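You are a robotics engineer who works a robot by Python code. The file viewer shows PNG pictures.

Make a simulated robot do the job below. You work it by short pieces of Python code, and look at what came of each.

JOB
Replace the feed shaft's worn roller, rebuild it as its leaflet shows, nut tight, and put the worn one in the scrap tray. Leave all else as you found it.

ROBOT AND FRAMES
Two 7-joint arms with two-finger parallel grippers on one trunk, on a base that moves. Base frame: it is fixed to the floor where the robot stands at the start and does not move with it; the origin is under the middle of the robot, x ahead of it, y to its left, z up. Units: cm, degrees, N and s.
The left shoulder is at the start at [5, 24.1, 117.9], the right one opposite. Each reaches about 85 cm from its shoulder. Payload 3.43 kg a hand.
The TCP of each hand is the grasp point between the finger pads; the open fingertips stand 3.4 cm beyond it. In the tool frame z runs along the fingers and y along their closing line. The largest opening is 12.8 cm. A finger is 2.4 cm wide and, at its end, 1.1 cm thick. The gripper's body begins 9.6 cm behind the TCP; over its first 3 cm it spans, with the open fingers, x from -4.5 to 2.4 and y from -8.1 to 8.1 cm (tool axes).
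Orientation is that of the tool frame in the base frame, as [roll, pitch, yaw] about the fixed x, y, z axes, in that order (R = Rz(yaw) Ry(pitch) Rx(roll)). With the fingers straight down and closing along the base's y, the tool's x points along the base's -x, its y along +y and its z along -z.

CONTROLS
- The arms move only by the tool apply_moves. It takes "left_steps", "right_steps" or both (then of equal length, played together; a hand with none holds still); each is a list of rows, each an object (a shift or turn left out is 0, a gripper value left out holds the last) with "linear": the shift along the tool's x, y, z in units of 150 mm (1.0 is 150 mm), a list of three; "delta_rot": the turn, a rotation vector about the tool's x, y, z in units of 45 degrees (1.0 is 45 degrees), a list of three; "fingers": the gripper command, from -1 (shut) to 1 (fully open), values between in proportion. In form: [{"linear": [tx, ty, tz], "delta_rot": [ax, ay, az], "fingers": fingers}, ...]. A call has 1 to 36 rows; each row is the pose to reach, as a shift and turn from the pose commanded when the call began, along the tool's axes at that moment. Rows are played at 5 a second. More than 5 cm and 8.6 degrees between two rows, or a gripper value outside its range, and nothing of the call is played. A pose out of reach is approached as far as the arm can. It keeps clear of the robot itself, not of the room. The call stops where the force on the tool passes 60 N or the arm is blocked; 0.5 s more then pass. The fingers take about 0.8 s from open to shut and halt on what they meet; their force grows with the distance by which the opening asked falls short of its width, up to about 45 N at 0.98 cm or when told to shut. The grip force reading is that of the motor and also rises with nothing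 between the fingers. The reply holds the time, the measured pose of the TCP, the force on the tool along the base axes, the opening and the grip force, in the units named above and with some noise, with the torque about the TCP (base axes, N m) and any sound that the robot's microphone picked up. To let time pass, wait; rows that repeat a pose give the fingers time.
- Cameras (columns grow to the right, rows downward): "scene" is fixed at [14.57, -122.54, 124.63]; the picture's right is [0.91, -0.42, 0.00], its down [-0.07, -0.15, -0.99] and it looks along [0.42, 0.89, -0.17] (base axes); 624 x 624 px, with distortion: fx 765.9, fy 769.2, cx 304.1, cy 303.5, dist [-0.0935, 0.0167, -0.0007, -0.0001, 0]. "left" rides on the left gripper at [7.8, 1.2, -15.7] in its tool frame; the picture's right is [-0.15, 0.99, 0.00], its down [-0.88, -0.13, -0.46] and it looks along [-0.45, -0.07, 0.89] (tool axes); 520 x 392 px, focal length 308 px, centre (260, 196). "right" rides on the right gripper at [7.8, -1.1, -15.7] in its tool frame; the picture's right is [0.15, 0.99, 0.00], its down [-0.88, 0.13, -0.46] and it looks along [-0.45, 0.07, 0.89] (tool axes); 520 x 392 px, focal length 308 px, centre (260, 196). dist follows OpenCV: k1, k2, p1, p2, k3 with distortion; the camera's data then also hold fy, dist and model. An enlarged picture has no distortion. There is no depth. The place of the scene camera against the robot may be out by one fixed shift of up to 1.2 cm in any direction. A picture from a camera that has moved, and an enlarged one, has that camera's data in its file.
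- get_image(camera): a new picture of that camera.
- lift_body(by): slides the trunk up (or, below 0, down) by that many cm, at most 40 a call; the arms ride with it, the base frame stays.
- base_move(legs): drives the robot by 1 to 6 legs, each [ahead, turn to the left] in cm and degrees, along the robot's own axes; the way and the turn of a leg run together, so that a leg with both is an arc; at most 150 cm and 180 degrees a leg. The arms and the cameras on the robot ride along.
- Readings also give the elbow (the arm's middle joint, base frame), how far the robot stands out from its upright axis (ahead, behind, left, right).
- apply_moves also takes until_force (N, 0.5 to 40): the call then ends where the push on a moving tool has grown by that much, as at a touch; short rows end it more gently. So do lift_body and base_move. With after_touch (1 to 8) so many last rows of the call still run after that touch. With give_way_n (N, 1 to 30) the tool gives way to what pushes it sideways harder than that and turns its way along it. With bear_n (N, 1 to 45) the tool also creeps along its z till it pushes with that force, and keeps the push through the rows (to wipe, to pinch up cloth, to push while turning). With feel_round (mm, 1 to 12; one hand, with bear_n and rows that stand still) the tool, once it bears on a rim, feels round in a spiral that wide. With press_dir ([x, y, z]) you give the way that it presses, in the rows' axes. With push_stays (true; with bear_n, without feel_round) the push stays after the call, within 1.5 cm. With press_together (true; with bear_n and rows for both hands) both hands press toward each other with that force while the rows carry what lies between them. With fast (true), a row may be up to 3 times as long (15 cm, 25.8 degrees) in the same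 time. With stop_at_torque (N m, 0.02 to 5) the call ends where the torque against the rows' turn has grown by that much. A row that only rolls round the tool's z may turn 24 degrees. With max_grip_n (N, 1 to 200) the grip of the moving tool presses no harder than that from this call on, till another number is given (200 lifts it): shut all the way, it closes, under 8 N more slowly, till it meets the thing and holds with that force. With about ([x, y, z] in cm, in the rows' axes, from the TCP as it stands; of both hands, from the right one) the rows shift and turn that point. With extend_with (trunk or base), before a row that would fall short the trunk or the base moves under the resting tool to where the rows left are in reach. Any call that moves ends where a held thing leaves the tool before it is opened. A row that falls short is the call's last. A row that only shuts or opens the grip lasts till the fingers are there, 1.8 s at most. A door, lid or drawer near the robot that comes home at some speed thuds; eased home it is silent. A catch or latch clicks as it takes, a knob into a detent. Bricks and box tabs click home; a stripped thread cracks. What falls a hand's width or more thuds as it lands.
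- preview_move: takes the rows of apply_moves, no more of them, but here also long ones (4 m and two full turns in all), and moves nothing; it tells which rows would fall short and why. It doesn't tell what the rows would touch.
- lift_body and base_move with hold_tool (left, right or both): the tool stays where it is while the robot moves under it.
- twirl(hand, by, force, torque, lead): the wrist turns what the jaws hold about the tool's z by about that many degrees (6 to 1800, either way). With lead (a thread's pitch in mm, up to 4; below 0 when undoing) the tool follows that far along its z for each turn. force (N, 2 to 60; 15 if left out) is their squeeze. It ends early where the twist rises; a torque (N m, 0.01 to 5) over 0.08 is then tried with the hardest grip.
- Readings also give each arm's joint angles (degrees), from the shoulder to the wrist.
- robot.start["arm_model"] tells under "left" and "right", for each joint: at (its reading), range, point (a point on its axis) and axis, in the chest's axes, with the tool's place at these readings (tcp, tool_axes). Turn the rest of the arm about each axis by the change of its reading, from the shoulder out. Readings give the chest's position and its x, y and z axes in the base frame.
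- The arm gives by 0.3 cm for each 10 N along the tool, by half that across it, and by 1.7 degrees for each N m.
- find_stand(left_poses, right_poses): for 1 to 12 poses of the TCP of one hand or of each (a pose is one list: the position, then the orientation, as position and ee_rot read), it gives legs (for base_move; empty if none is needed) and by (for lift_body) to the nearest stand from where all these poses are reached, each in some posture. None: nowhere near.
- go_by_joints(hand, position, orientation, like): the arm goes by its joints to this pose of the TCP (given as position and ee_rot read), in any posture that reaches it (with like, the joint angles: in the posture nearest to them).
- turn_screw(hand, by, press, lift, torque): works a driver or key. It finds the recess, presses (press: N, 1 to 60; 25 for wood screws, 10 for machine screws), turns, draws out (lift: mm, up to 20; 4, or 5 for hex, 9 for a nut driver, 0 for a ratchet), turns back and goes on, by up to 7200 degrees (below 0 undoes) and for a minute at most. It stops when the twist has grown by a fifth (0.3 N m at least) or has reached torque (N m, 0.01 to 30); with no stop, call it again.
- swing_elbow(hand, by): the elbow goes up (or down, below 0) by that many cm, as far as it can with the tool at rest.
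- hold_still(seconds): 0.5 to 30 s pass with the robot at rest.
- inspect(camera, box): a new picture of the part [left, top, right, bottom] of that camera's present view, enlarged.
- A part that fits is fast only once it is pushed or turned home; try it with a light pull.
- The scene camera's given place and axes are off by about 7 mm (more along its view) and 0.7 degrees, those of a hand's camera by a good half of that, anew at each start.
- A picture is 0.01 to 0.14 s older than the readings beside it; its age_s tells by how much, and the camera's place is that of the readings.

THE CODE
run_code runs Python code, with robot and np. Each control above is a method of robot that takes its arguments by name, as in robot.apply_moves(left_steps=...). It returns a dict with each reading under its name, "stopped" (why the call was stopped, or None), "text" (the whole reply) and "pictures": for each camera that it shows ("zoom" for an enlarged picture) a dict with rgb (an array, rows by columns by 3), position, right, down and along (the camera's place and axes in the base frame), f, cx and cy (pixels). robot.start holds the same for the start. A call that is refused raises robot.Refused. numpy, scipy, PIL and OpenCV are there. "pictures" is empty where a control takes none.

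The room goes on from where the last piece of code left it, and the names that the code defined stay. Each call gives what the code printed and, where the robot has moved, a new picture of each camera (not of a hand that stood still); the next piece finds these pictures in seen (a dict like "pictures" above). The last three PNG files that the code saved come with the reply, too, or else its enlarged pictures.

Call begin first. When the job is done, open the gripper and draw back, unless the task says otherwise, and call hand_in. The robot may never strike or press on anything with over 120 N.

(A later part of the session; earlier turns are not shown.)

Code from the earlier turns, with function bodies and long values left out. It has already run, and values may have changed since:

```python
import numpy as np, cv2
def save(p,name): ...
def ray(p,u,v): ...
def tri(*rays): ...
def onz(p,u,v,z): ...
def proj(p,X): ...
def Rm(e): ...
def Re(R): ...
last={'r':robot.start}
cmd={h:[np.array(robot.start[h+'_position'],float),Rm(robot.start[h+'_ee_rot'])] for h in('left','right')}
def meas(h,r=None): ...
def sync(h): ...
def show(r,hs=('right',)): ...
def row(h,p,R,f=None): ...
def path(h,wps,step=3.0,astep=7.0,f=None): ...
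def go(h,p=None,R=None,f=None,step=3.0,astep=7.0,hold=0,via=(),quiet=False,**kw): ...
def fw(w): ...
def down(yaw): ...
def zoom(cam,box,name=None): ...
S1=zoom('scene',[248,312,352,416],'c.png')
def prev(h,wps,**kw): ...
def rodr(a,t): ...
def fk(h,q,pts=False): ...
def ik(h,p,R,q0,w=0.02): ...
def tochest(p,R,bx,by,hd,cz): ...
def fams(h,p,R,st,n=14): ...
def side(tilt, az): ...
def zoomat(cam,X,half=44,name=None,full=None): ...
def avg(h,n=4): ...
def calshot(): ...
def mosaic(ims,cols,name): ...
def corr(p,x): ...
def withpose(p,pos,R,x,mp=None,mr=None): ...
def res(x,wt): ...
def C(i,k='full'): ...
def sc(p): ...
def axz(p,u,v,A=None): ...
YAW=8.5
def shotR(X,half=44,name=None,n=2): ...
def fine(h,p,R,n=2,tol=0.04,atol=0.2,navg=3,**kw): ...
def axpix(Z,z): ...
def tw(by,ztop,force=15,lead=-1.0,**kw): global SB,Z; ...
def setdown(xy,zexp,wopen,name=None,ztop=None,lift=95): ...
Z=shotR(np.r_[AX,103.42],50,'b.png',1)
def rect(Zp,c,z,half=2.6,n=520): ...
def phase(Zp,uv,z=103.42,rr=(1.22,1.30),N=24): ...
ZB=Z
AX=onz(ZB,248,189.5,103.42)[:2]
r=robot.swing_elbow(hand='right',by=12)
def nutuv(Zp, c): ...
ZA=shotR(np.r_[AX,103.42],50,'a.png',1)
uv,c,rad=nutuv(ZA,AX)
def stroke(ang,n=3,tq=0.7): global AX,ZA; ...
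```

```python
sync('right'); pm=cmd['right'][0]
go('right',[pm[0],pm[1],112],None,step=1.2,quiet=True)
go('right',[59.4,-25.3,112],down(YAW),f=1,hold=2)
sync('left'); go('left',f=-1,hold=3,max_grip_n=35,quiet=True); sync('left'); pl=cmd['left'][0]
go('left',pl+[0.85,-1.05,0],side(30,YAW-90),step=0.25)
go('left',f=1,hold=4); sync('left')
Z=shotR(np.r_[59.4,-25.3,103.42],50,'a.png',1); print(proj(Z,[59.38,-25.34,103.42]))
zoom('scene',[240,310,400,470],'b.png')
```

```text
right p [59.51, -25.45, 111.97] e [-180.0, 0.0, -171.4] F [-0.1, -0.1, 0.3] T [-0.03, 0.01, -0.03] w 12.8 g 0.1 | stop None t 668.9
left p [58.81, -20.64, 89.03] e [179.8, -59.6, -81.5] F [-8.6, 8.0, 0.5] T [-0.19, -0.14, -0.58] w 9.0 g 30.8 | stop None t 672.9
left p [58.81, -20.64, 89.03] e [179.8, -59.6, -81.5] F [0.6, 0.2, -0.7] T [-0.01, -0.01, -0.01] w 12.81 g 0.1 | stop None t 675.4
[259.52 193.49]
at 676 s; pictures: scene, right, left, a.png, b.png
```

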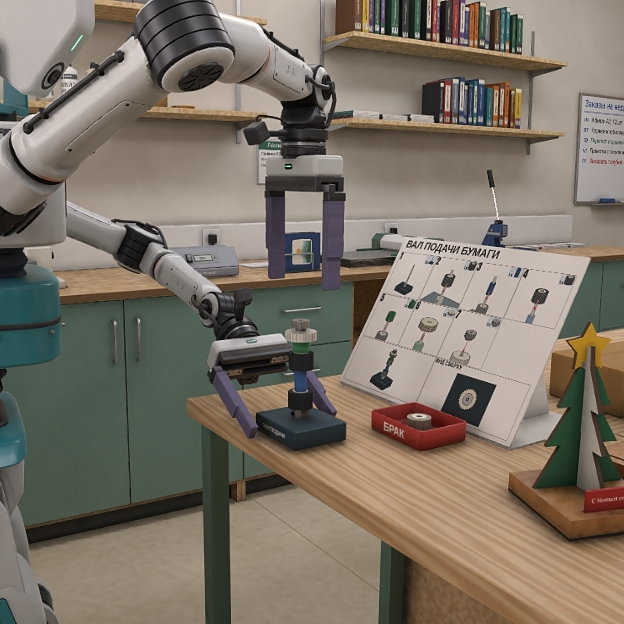

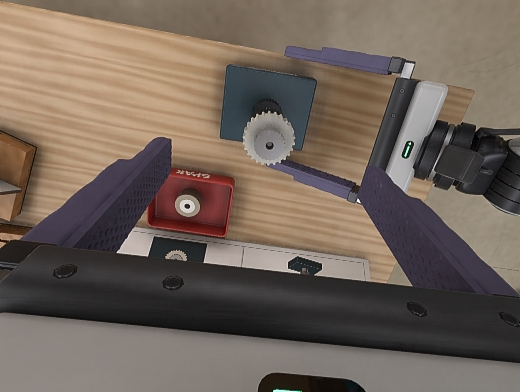

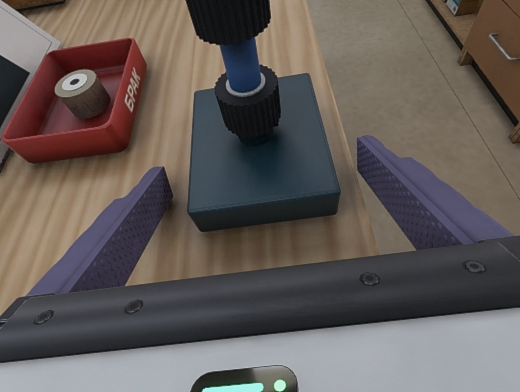

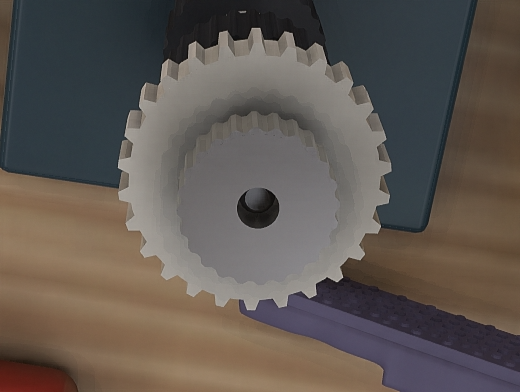

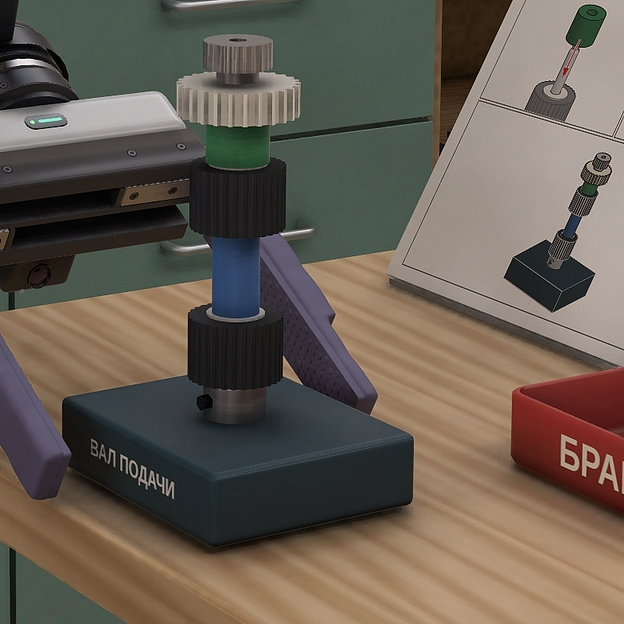

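```python
pl,Rl=cmd['left']
go('left',pl-12*Rl[:,2],None,step=1.5,quiet=True)
go('left',[52,4,110],side(55,YAW-90),step=2.5,hold=1)
go('right',[52,-36,118],down(YAW),via=[([59.4,-25.3,116],down(YAW))],step=2.5,hold=1)
r=robot.hold_still(seconds=3); last['r']=r; show(r,('left','right'))
SF=zoom('scene',[248,312,352,416]); mosaic([S1,SF],2,'a.png')
zoom('scene',[230,270,490,530],'b.png')
```

```text
left p [52.34, 3.52, 109.86] e [-179.8, -35.3, -81.1] F [-0.2, 0.5, 0.0] T [-0.02, 0.0, -0.01] w 12.81 g 0.0 | stop None t 680.9
right p [52.11, -36.05, 118.09] e [180.0, 0.1, -171.2] F [-0.7, 0.1, 0.8] T [0.0, -0.01, -0.02] w 12.8 g 0.1 | stop None t 683.2
left p [52.33, 3.53, 109.86] e [-179.8, -35.3, -81.1] F [0.3, -0.4, 0.2] T [-0.02, -0.01, 0.03] w 12.81 g 0.0 | stop None t 686.2
right p [52.12, -36.04, 118.09] e [180.0, 0.1, -171.2] F [0.6, 0.1, -0.1] T [-0.02, -0.02, -0.04] w 12.8 g 0.0 | stop None t 686.2
at 686 s; pictures: scene, right, left, a.png, b.png
```

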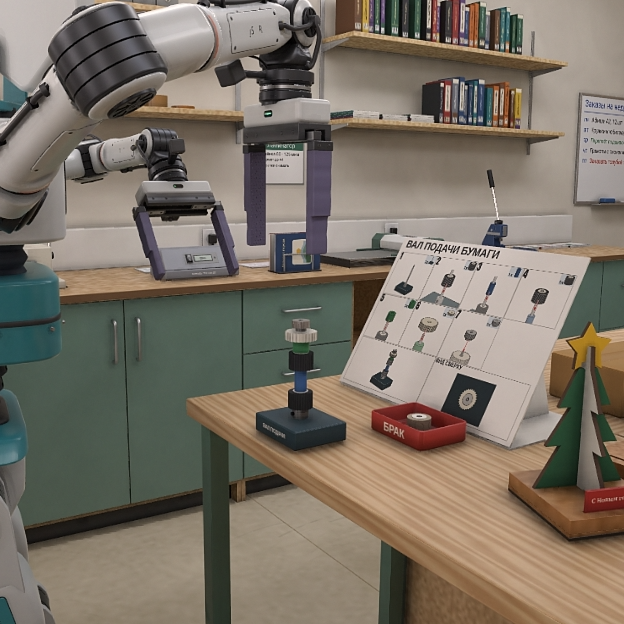

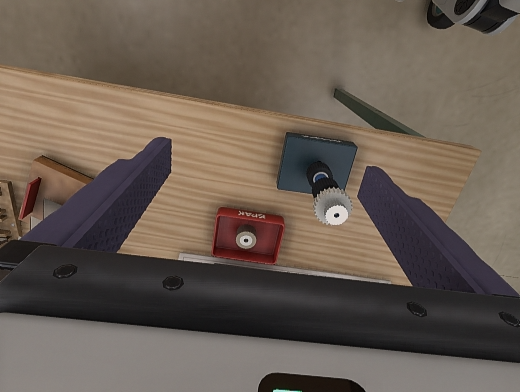

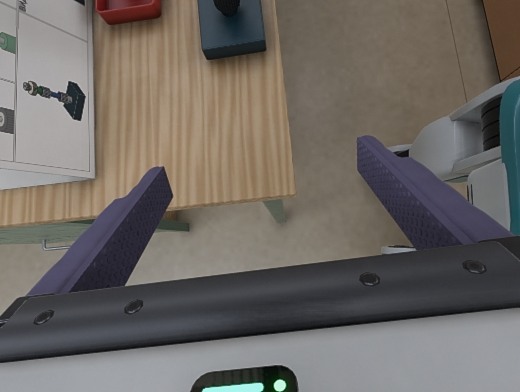

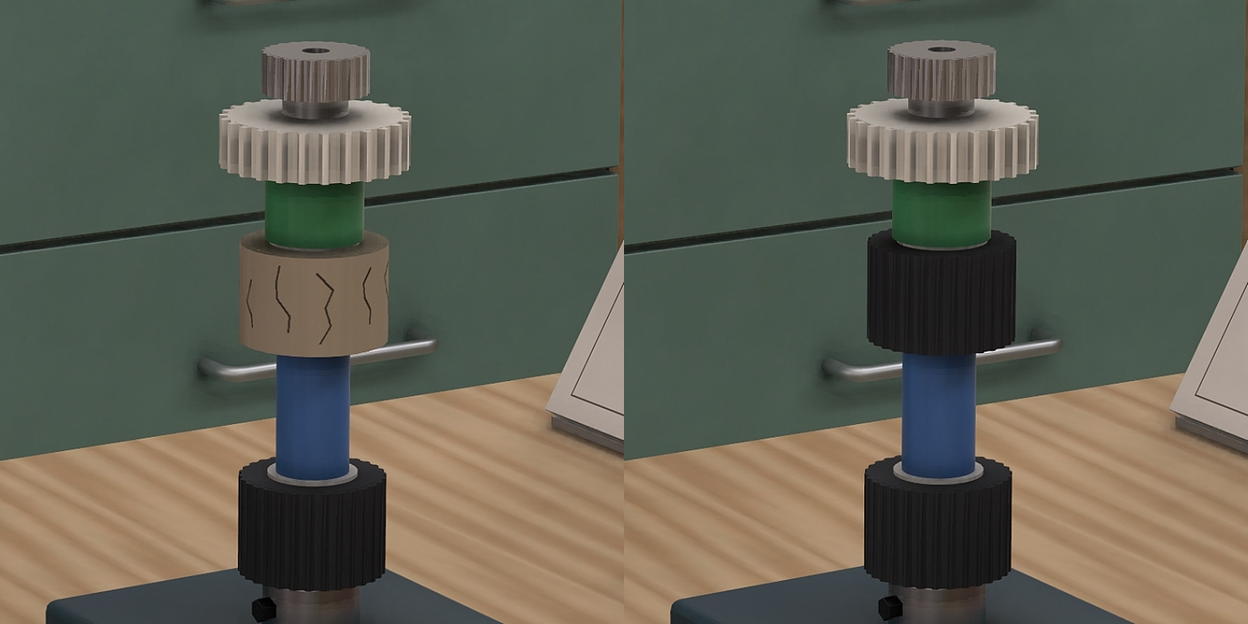

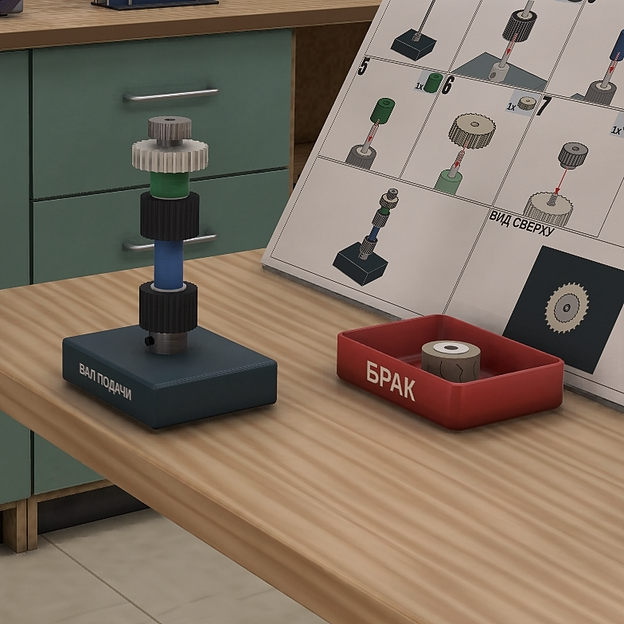

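Request:
hand_in()

```text
Handed in.
```

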